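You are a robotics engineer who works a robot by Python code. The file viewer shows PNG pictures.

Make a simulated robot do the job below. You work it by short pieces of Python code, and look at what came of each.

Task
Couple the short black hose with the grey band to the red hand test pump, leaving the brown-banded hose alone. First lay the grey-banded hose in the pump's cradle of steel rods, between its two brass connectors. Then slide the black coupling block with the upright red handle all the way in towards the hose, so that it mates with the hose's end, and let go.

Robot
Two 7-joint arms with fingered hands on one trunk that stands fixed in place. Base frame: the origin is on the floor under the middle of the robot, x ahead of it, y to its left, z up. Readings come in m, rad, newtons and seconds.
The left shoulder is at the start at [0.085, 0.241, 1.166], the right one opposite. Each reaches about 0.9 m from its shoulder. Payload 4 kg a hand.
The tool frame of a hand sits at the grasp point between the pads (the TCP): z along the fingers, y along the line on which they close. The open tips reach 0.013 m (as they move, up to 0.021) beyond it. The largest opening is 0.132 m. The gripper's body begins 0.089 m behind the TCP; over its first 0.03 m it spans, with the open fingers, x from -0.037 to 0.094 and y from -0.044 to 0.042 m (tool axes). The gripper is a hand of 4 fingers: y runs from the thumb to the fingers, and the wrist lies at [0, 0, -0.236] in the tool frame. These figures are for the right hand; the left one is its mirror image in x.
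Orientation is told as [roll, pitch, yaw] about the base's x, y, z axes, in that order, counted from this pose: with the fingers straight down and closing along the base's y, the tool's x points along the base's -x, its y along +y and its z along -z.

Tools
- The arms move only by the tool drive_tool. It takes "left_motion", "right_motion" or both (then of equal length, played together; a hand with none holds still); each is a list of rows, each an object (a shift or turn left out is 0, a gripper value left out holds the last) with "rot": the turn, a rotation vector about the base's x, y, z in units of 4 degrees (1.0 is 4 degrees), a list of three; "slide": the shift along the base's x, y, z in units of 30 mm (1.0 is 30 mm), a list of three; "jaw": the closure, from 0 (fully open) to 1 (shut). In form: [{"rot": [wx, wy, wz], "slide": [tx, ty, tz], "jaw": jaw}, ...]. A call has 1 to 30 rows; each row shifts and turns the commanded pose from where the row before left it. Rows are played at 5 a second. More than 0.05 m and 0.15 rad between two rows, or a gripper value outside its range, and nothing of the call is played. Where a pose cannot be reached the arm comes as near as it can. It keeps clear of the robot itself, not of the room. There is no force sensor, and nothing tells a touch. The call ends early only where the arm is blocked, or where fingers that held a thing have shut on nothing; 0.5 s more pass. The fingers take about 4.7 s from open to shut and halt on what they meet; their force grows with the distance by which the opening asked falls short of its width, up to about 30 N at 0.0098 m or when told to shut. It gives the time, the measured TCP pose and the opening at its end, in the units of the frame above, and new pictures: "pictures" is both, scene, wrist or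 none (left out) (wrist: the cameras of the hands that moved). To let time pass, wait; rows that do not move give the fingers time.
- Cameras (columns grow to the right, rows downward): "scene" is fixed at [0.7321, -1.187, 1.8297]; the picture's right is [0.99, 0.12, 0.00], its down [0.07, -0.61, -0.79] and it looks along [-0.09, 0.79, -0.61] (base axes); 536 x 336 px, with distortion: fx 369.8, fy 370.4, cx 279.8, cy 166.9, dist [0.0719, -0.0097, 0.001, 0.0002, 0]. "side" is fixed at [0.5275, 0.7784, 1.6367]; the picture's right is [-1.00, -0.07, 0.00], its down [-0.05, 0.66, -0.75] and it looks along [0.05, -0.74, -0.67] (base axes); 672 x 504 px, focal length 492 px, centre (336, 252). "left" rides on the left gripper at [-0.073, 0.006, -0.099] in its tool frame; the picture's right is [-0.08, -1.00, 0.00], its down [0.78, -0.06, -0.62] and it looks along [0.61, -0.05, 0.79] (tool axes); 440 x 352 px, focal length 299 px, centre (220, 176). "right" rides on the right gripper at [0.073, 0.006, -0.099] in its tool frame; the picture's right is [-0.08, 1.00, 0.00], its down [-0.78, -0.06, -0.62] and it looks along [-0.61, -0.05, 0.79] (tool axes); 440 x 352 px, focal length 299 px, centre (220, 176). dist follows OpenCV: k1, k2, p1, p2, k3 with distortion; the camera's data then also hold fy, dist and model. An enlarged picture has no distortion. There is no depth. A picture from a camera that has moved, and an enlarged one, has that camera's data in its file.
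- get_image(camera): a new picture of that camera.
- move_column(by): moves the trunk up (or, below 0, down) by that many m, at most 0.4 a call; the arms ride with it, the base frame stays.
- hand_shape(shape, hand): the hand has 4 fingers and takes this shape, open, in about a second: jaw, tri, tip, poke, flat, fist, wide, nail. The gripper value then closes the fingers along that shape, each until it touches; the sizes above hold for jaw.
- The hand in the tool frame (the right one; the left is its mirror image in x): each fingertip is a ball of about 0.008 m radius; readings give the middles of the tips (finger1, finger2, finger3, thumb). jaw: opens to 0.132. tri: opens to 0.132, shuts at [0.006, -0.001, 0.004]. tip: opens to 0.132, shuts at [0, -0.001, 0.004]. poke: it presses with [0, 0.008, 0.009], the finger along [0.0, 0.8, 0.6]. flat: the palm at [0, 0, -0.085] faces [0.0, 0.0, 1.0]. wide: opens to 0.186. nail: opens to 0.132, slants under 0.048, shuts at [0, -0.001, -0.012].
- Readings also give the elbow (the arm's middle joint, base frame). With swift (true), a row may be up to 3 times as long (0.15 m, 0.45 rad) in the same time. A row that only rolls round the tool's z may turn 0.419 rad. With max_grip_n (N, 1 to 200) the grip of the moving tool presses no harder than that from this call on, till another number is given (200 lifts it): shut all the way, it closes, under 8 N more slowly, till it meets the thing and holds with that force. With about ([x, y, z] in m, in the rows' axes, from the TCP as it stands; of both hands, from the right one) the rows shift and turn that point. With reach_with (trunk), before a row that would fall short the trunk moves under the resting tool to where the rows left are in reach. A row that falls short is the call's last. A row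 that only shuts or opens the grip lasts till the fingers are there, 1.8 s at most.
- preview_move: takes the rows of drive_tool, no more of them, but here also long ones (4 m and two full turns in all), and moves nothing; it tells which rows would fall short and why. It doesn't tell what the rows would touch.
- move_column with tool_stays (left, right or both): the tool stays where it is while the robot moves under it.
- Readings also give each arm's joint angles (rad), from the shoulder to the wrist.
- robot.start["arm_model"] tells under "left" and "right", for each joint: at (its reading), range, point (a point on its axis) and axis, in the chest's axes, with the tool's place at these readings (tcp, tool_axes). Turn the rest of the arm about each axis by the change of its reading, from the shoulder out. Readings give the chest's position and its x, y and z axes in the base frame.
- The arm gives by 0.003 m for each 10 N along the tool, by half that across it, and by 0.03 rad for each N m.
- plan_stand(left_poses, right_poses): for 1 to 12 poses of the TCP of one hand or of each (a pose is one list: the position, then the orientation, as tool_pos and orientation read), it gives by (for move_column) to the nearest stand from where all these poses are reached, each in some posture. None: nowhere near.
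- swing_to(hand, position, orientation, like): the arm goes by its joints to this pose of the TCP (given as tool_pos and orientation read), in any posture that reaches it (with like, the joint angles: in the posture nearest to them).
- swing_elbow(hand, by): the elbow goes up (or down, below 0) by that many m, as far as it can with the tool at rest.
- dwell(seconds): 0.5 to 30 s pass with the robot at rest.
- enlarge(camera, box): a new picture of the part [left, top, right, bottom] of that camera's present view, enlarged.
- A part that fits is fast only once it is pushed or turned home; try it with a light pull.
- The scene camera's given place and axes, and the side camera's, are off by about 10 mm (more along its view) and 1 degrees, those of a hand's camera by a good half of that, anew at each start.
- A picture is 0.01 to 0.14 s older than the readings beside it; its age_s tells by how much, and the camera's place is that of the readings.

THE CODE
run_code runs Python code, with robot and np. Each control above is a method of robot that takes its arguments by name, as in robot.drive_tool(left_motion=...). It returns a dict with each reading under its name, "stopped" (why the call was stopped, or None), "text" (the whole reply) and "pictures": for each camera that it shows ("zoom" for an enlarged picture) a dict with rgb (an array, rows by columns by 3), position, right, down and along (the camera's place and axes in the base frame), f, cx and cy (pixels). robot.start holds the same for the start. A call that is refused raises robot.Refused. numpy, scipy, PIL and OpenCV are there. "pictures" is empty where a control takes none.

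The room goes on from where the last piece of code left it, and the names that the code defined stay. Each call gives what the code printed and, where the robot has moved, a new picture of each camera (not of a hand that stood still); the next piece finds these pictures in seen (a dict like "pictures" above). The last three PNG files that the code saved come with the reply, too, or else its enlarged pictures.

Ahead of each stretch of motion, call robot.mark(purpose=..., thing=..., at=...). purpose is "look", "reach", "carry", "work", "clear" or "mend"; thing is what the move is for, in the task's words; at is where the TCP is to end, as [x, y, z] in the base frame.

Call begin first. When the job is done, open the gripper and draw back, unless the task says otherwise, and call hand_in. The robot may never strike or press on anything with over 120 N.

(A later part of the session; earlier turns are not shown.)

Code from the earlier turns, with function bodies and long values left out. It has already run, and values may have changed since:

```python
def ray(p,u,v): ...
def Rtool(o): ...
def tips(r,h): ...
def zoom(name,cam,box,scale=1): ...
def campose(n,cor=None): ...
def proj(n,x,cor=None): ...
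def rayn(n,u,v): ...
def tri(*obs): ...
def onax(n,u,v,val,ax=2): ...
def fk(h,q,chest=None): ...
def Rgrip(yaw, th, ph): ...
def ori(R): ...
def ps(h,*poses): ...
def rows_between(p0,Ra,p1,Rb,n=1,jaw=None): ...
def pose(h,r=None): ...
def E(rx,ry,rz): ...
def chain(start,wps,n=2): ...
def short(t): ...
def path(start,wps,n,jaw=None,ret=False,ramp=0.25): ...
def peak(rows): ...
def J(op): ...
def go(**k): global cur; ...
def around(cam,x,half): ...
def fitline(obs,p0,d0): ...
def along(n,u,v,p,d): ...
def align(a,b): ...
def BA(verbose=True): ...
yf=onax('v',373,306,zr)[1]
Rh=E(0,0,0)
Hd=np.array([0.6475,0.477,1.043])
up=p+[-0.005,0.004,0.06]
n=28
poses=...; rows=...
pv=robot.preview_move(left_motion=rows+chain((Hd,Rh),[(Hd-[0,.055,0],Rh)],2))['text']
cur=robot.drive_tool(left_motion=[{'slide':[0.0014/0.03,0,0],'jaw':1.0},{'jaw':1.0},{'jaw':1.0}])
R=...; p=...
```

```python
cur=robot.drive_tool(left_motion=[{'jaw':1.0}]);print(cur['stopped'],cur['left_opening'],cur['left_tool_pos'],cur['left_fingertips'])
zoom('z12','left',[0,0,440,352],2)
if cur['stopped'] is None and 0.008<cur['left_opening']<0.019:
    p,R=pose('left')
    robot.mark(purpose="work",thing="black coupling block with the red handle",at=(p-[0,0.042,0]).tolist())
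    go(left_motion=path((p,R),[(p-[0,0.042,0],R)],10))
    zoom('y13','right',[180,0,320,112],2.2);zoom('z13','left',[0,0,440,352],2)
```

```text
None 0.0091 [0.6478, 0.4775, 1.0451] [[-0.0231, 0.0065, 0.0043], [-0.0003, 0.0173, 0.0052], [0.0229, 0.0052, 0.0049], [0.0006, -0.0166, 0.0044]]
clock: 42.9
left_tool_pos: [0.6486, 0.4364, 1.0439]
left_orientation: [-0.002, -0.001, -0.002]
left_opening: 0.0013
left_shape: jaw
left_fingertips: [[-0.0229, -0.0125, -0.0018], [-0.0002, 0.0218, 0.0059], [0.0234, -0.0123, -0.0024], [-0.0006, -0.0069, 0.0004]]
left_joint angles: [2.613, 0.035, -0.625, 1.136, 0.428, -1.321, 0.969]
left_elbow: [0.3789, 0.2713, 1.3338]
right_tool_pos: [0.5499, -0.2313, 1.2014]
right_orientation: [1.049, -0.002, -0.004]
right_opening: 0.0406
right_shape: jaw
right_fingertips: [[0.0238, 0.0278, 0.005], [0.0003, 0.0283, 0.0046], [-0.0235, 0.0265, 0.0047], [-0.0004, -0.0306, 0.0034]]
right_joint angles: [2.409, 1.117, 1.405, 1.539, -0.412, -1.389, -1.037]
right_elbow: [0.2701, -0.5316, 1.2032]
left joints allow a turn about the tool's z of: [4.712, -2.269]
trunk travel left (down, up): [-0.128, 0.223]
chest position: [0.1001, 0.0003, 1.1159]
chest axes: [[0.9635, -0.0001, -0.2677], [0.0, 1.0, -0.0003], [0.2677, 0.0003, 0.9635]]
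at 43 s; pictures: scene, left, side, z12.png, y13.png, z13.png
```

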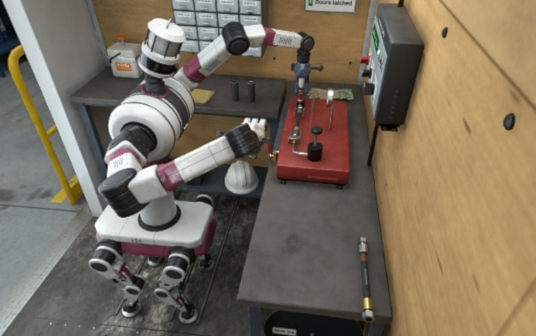

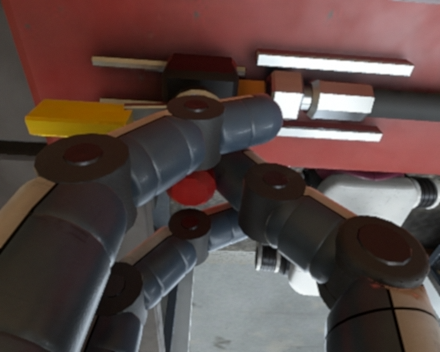

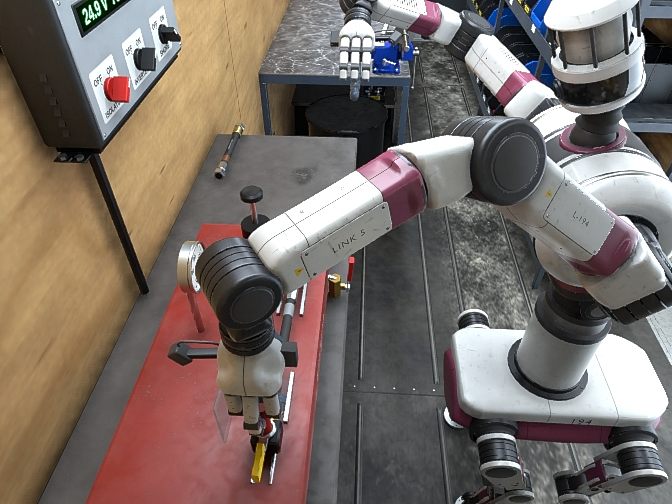

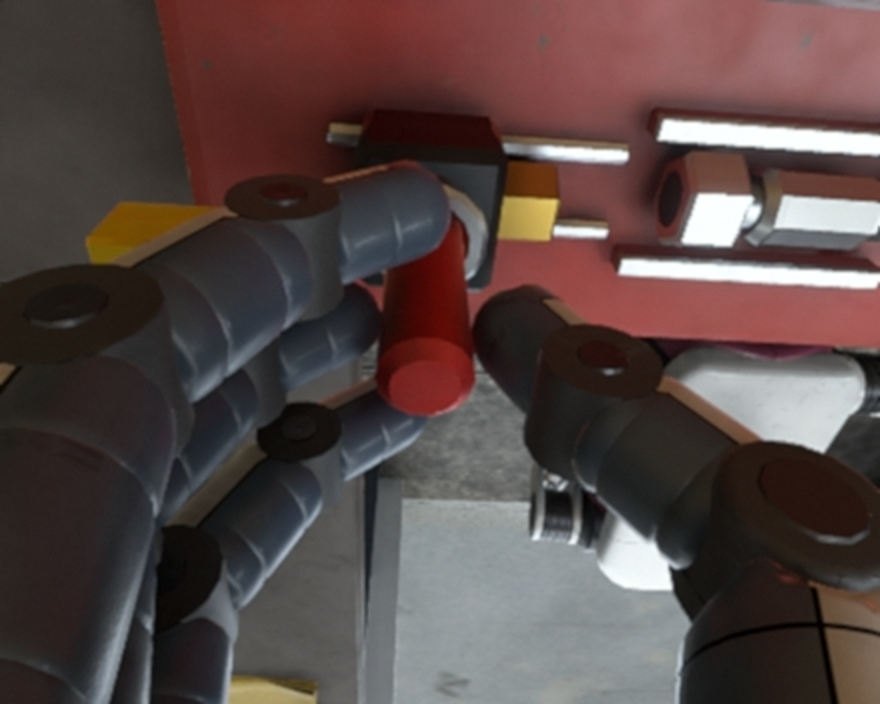

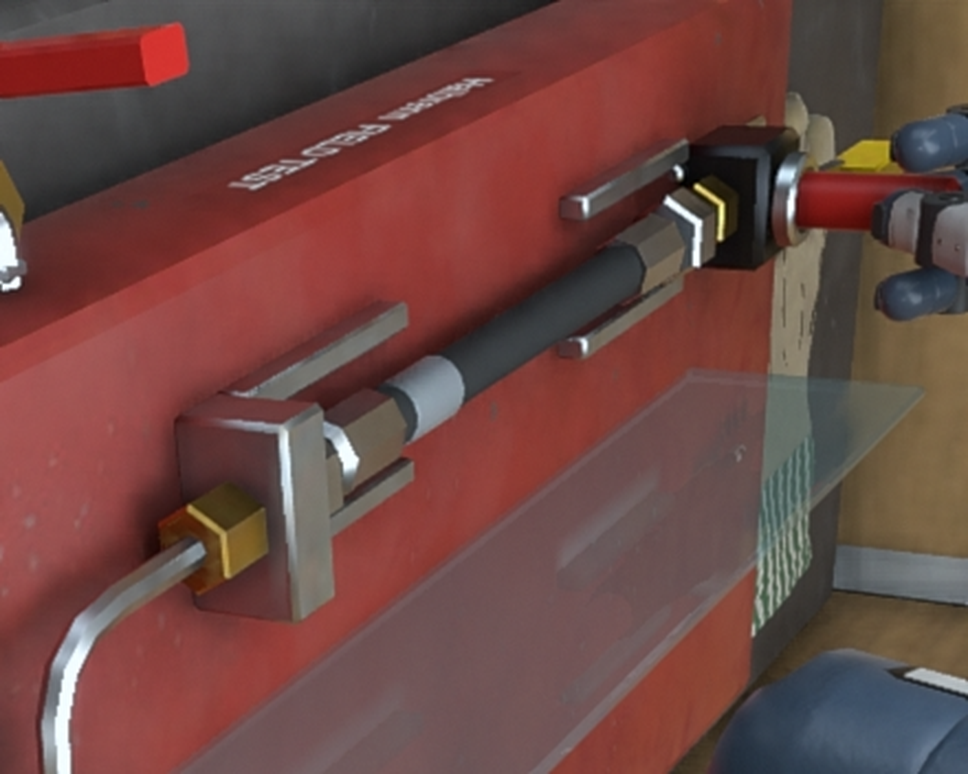

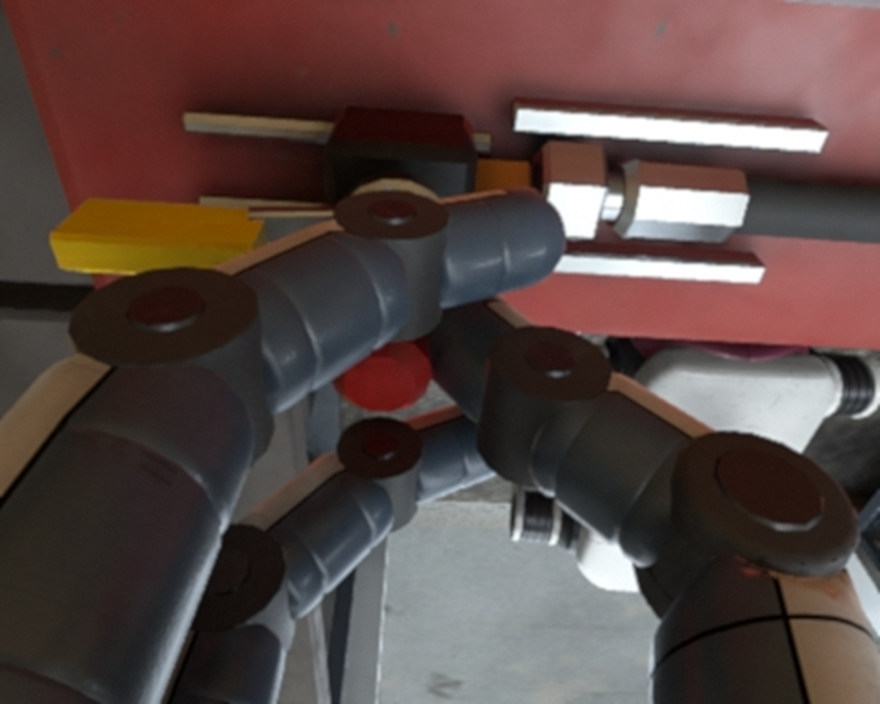

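```python
zoom('y14a','right',[255,0,328,58],2.2)
p,R=pose('left')
robot.mark(purpose="work",thing="black coupling block with the red handle",at=(p-[0,0.007,0]).tolist())
go(left_motion=path((p,R),[(p-[0,0.007,0],R)],4))
zoom('y14','right',[255,0,328,58],2.2);zoom('z14','left',[0,0,440,352],2)
```

```text
clock: 44.1
left_tool_pos: [0.649, 0.4302, 1.0434]
left_orientation: [-0.002, -0.001, -0.002]
left_opening: 0.0
left_shape: jaw
left_fingertips: [[-0.0228, -0.013, -0.0014], [0.0001, 0.0219, 0.0076], [0.0234, -0.0123, -0.0024], [-0.0003, -0.0058, 0.0021]]
left_joint angles: [2.618, 0.019, -0.62, 1.152, 0.431, -1.316, 0.977]
left_elbow: [0.3844, 0.2674, 1.3316]
right_tool_pos: [0.5504, -0.2307, 1.2001]
right_orientation: [1.049, -0.003, -0.003]
right_opening: 0.0406
right_shape: jaw
right_fingertips: [[0.0238, 0.0278, 0.005], [0.0003, 0.0283, 0.0046], [-0.0235, 0.0265, 0.0047], [-0.0004, -0.0306, 0.0034]]
right_joint angles: [2.409, 1.117, 1.405, 1.539, -0.412, -1.388, -1.037]
right_elbow: [0.2701, -0.5316, 1.2032]
left joints allow a turn about the tool's z of: [4.712, -2.269]
trunk travel left (down, up): [-0.128, 0.223]
chest position: [0.1, 0.0006, 1.1159]
chest axes: [[0.9636, -0.0002, -0.2675], [0.0, 1.0, -0.0006], [0.2675, 0.0006, 0.9636]]
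at 44 s; pictures: scene, left, side, y14a.png, y14.png, z14.png
```

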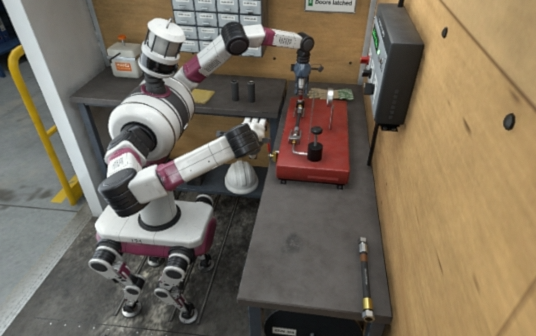

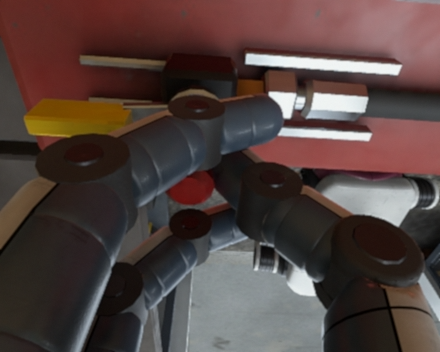

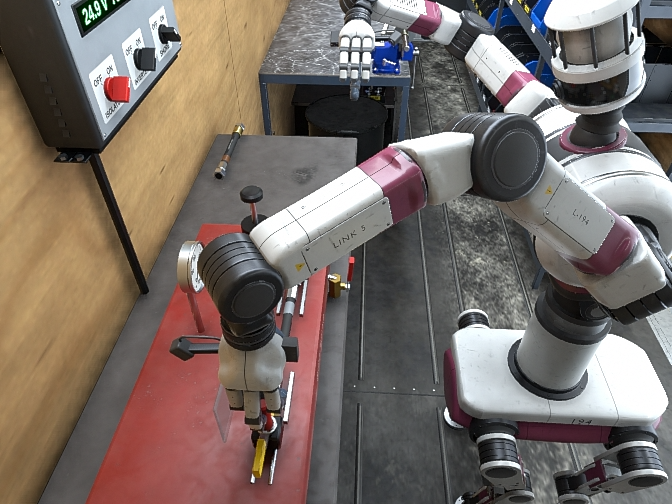

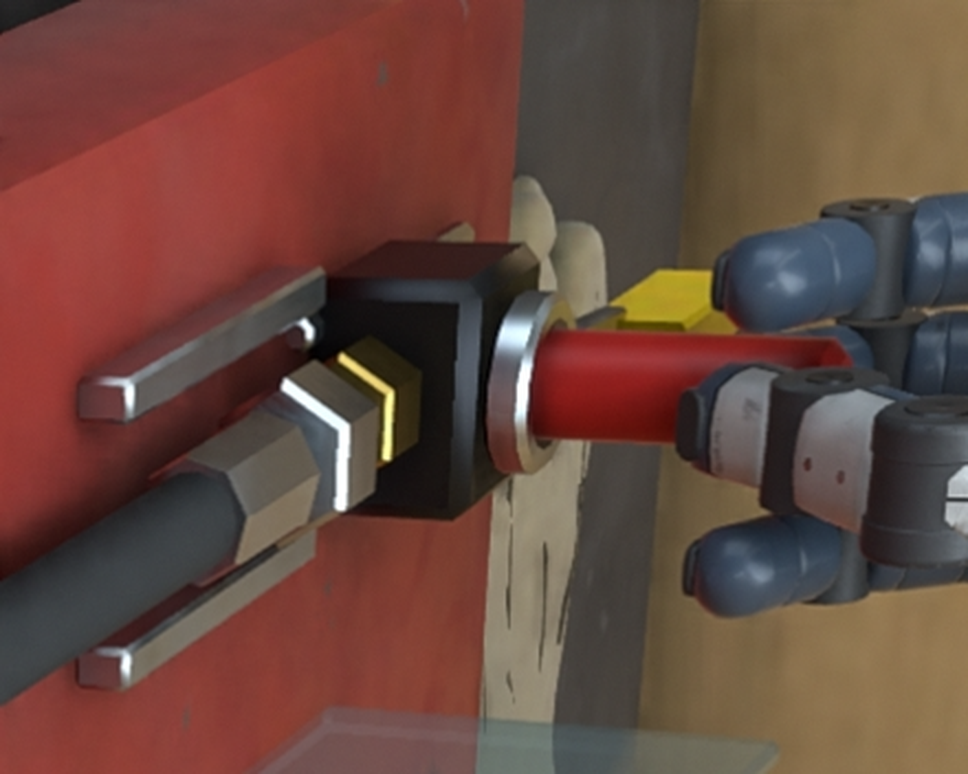

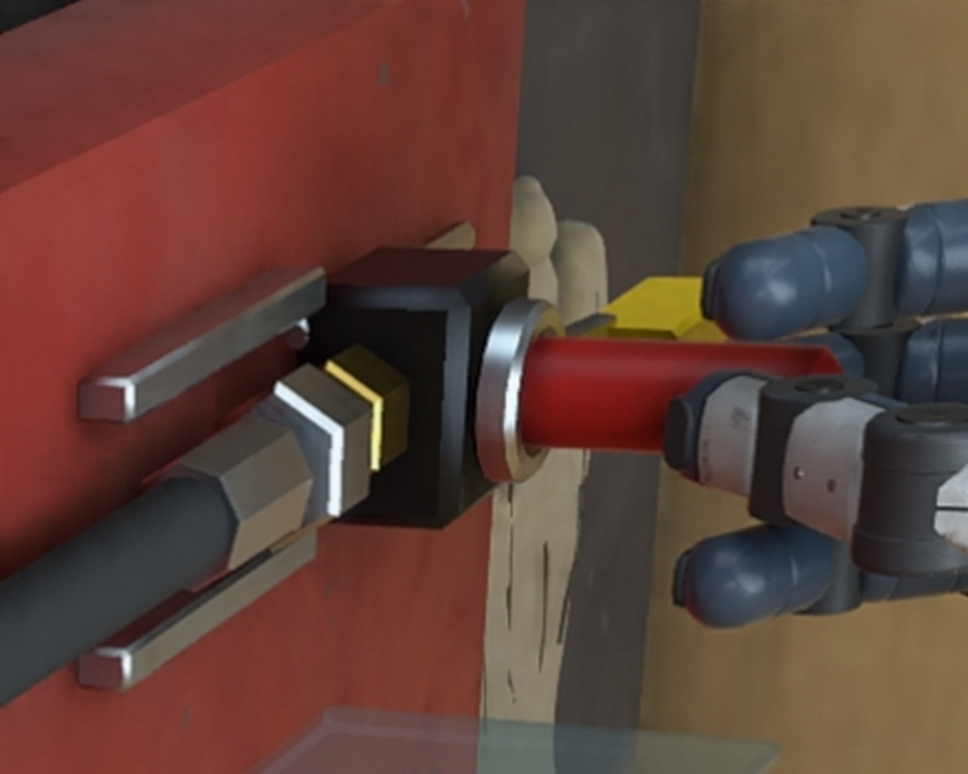

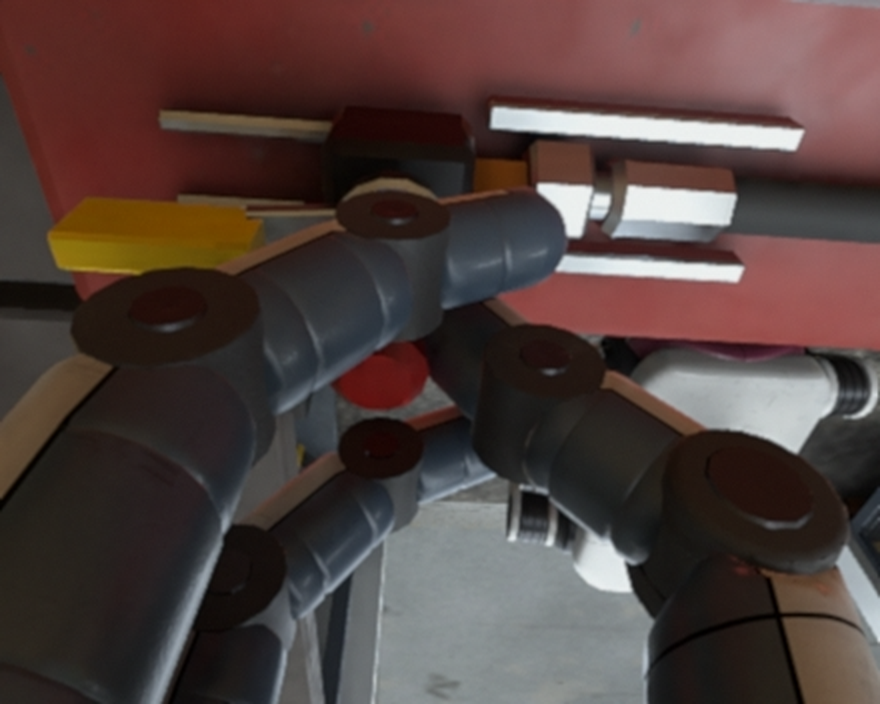

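```python
p,R=pose('left')
robot.mark(purpose="work",thing="black coupling block with the red handle",at=(p-[0,0.006,0]).tolist())
go(left_motion=path((p,R),[(p-[0.0005,0.006,0],R)],4))
zoom('y15','right',[255,0,328,58],2.2);zoom('z15','left',[0,0,440,352],2)
```

```text
clock: 45.3
left_tool_pos: [0.648, 0.4292, 1.0439]
left_orientation: [0.004, -0.001, 0.0]
left_opening: 0.0
left_shape: jaw
left_fingertips: [[-0.0228, -0.013, -0.0014], [-0.0001, 0.0244, 0.0061], [0.0227, -0.0129, -0.0013], [-0.0001, -0.0049, 0.0023]]
left_joint angles: [2.623, 0.01, -0.62, 1.162, 0.431, -1.309, 0.983]
left_elbow: [0.3817, 0.2606, 1.3331]
right_tool_pos: [0.5508, -0.2291, 1.2011]
right_orientation: [1.049, -0.003, -0.003]
right_opening: 0.0406
right_shape: jaw
right_fingertips: [[0.0238, 0.0278, 0.005], [0.0003, 0.0283, 0.0046], [-0.0235, 0.0265, 0.0047], [-0.0004, -0.0306, 0.0034]]
right_joint angles: [2.409, 1.117, 1.405, 1.539, -0.412, -1.388, -1.037]
right_elbow: [0.2701, -0.5316, 1.2032]
left joints allow a turn about the tool's z of: [4.712, -2.269]
trunk travel left (down, up): [-0.128, 0.223]
chest position: [0.1, 0.0024, 1.1173]
chest axes: [[0.9635, -0.0004, -0.2678], [0.0, 1.0, -0.0014], [0.2678, 0.0013, 0.9635]]
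at 45 s; pictures: scene, side, y15.png, z15.png
```

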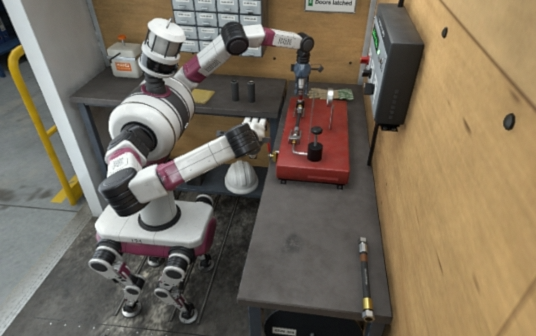

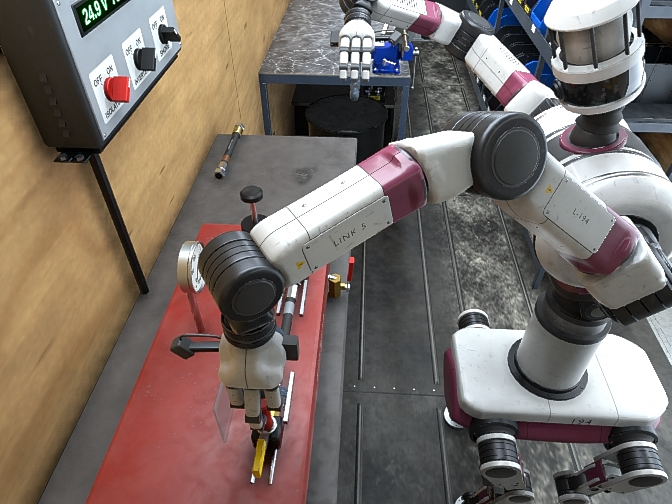

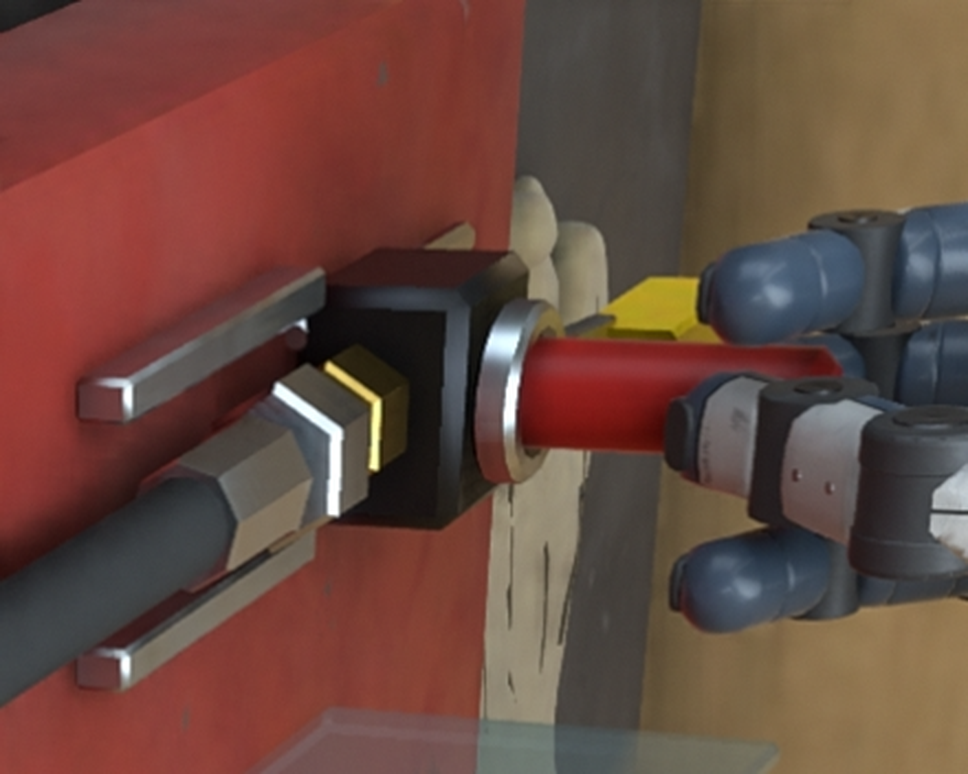

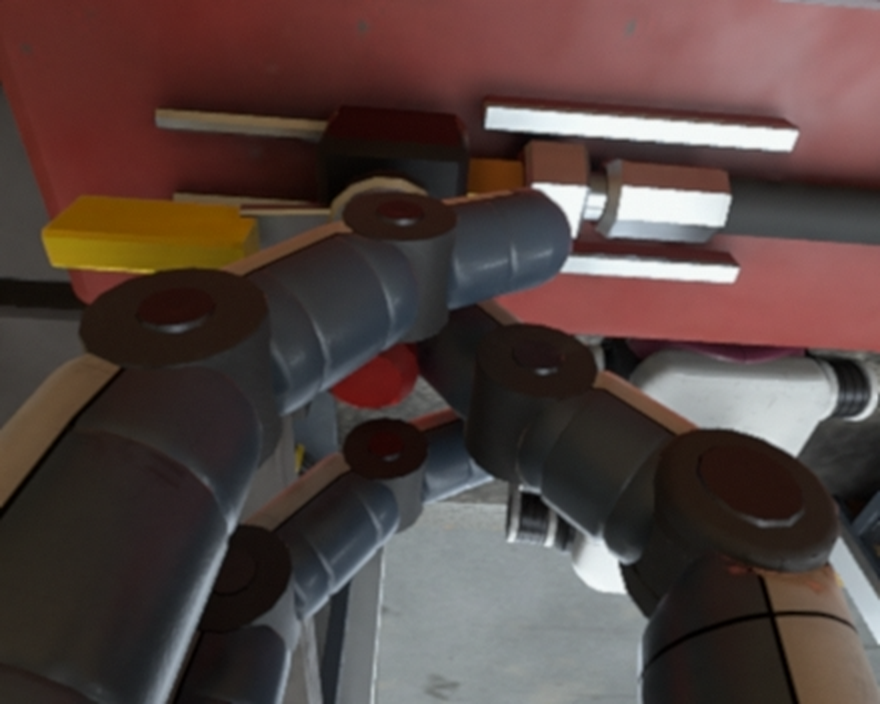

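```python
end=np.array([0.52,0.44,1.15])
robot.mark(purpose="clear",thing="black coupling block with the red handle",at=end.tolist())
cur=robot.drive_tool(left_motion=[{'slide':[0,0.002/0.03,0],'jaw':J(0.05)}]*2+[{'jaw':J(0.05)}]*6);print(cur['stopped'],cur['left_opening'],cur['left_tool_pos'],cur['left_fingertips'])
ft=np.array(cur['left_fingertips'])
if ft[1,1]>0.028 and ft[3,1]<-0.025:
    p,R=pose('left')
    rows=path((p,R),[(p+[0,0.004,0.045],R),(end,R)],11,J(0.05))
    pv=robot.preview_move(left_motion=rows)['text'];print(short(pv))
    if 'every row' in pv: go(left_motion=rows)
zoom('w16','side',[200,240,360,504],1.5);zoom('w17','side',[215,390,325,494],1.5);zoom('w18','side',[255,250,339,322],1.5)
```

```text
None 0.05 [0.6472, 0.4266, 1.0444] [[-0.0224, 0.0318, 0.0047], [0.0, 0.0336, 0.0051], [0.0228, 0.0317, 0.0053], [0.0001, -0.0337, 0.0032]]
every row is in reach
clock: 49.7
left_tool_pos: [0.5202, 0.4382, 1.1501]
left_orientation: [-0.008, -0.001, -0.001]
left_opening: 0.0499
left_shape: jaw
left_fingertips: [[-0.0231, 0.033, 0.0048], [-0.0005, 0.0329, 0.0046], [0.0235, 0.0327, 0.0058], [0.0001, -0.0337, 0.0032]]
left_joint angles: [2.906, -0.166, -0.892, 1.501, 0.497, -1.443, 0.705]
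left_elbow: [0.2999, 0.2063, 1.4009]
right_tool_pos: [0.5512, -0.2321, 1.2019]
right_orientation: [1.05, -0.002, -0.005]
right_opening: 0.0406
right_shape: jaw
right_fingertips: [[0.0238, 0.0278, 0.005], [0.0003, 0.0283, 0.0046], [-0.0235, 0.0265, 0.0047], [-0.0004, -0.0306, 0.0034]]
right_joint angles: [2.41, 1.117, 1.405, 1.539, -0.412, -1.389, -1.037]
right_elbow: [0.2703, -0.5362, 1.2016]
left joints allow a turn about the tool's z of: [3.665, -1.745]
trunk travel left (down, up): [-0.128, 0.223]
chest position: [0.0998, -0.0009, 1.1158]
chest axes: [[0.9634, 0.0, -0.268], [0.0, 1.0, 0.0], [0.268, 0.0, 0.9634]]
at 50 s; pictures: scene, left, side, w16.png, w17.png, w18.png
```

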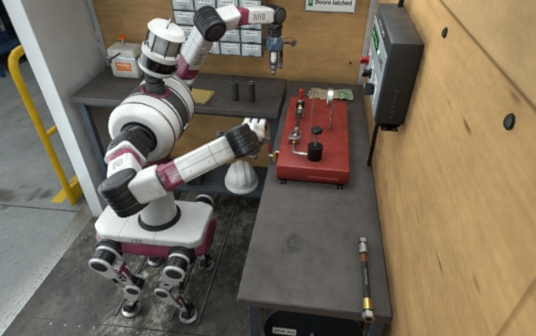

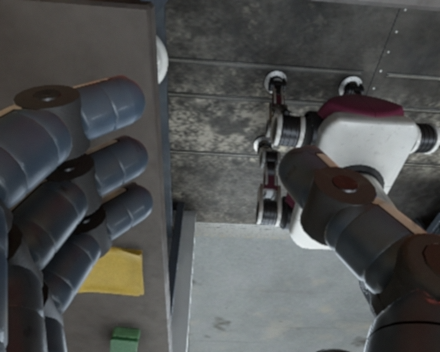

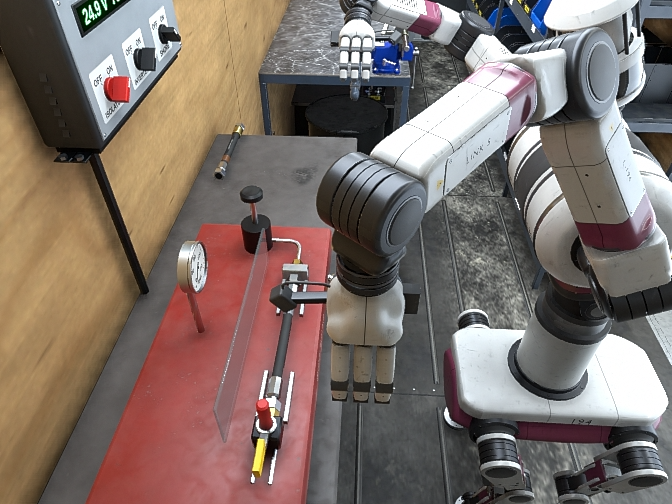

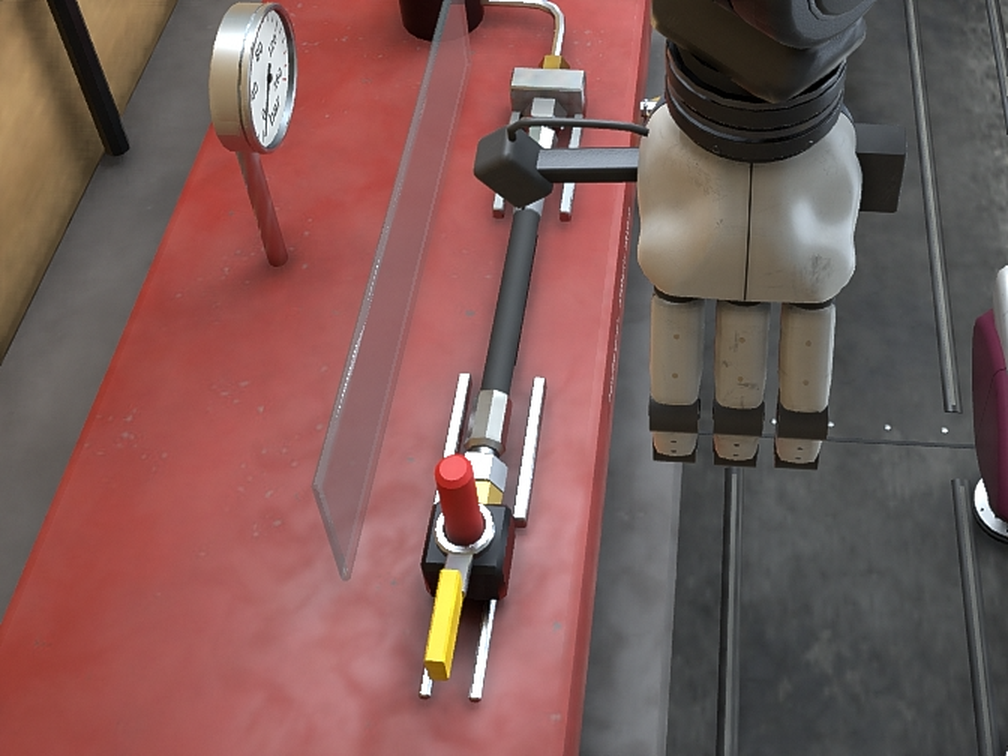

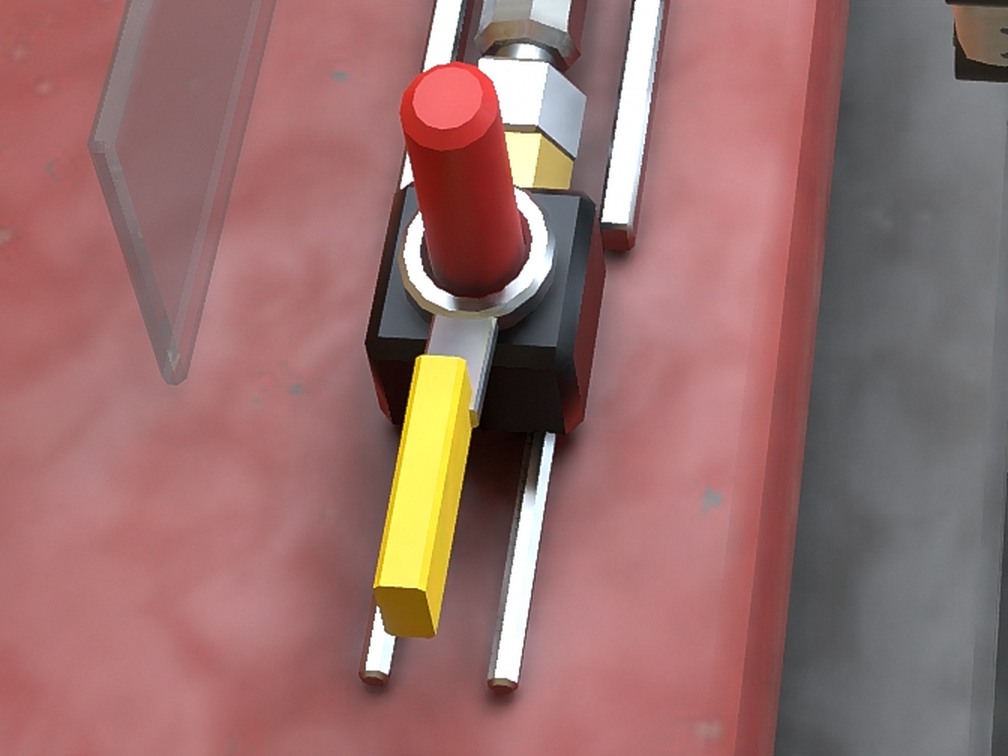

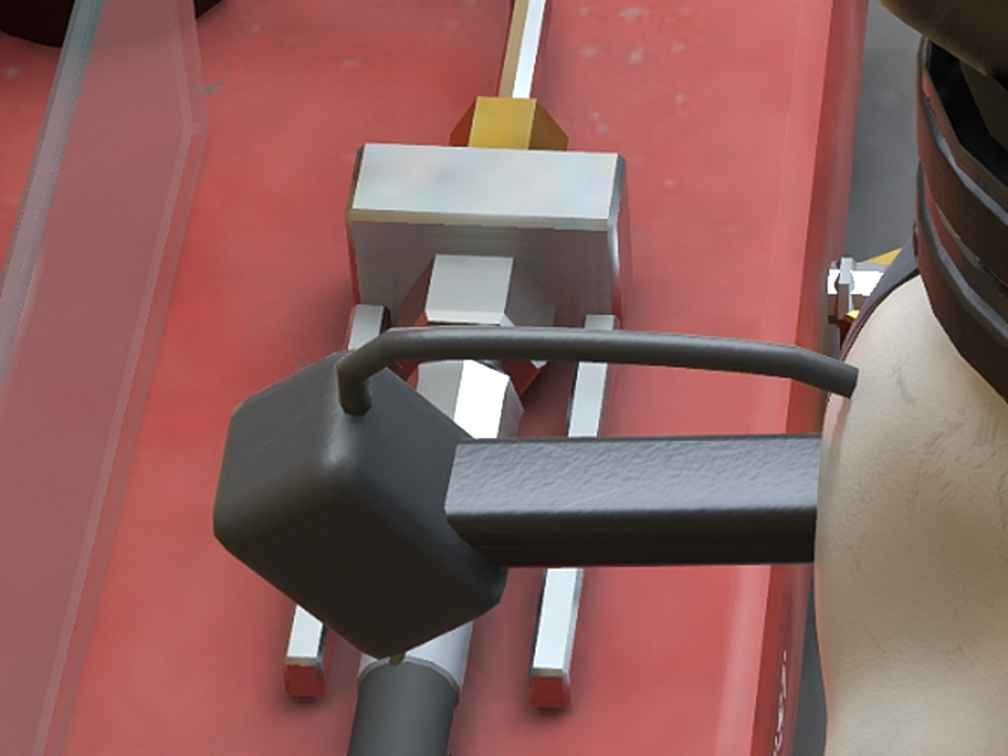

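```python
print('handle',onax('w10',411,220,1.056),'->',onax('w17',449,97,1.056))
print('nut B outer top',onax('w18',475,256,0.9853),'fixed face y',yf)
zoom('y19','right',[255,0,328,58],2.2);zoom('a2','side',[200,110,330,200])
```

```text
handle [0.6475 0.4762 1.056 ] -> [0.6474 0.4383 1.056 ]
nut B outer top [0.6482 0.1251 0.9853] fixed face y 0.12467940254436582
at 50 s; pictures: y19.png, a2.png
```

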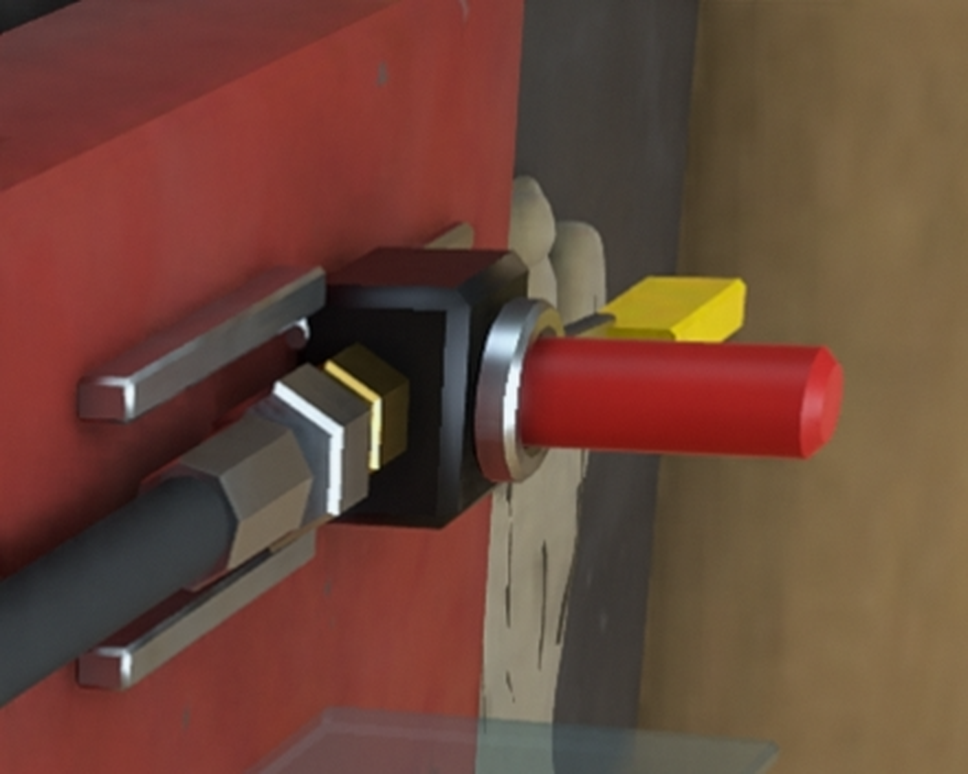

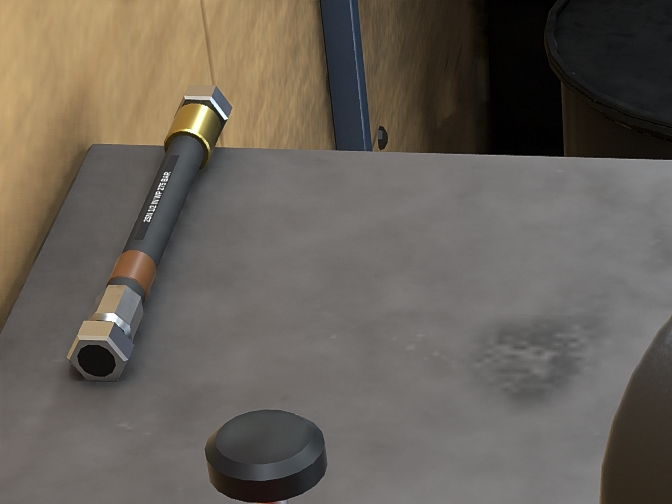

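Request:
hand_in()

```text
Handed in.
```

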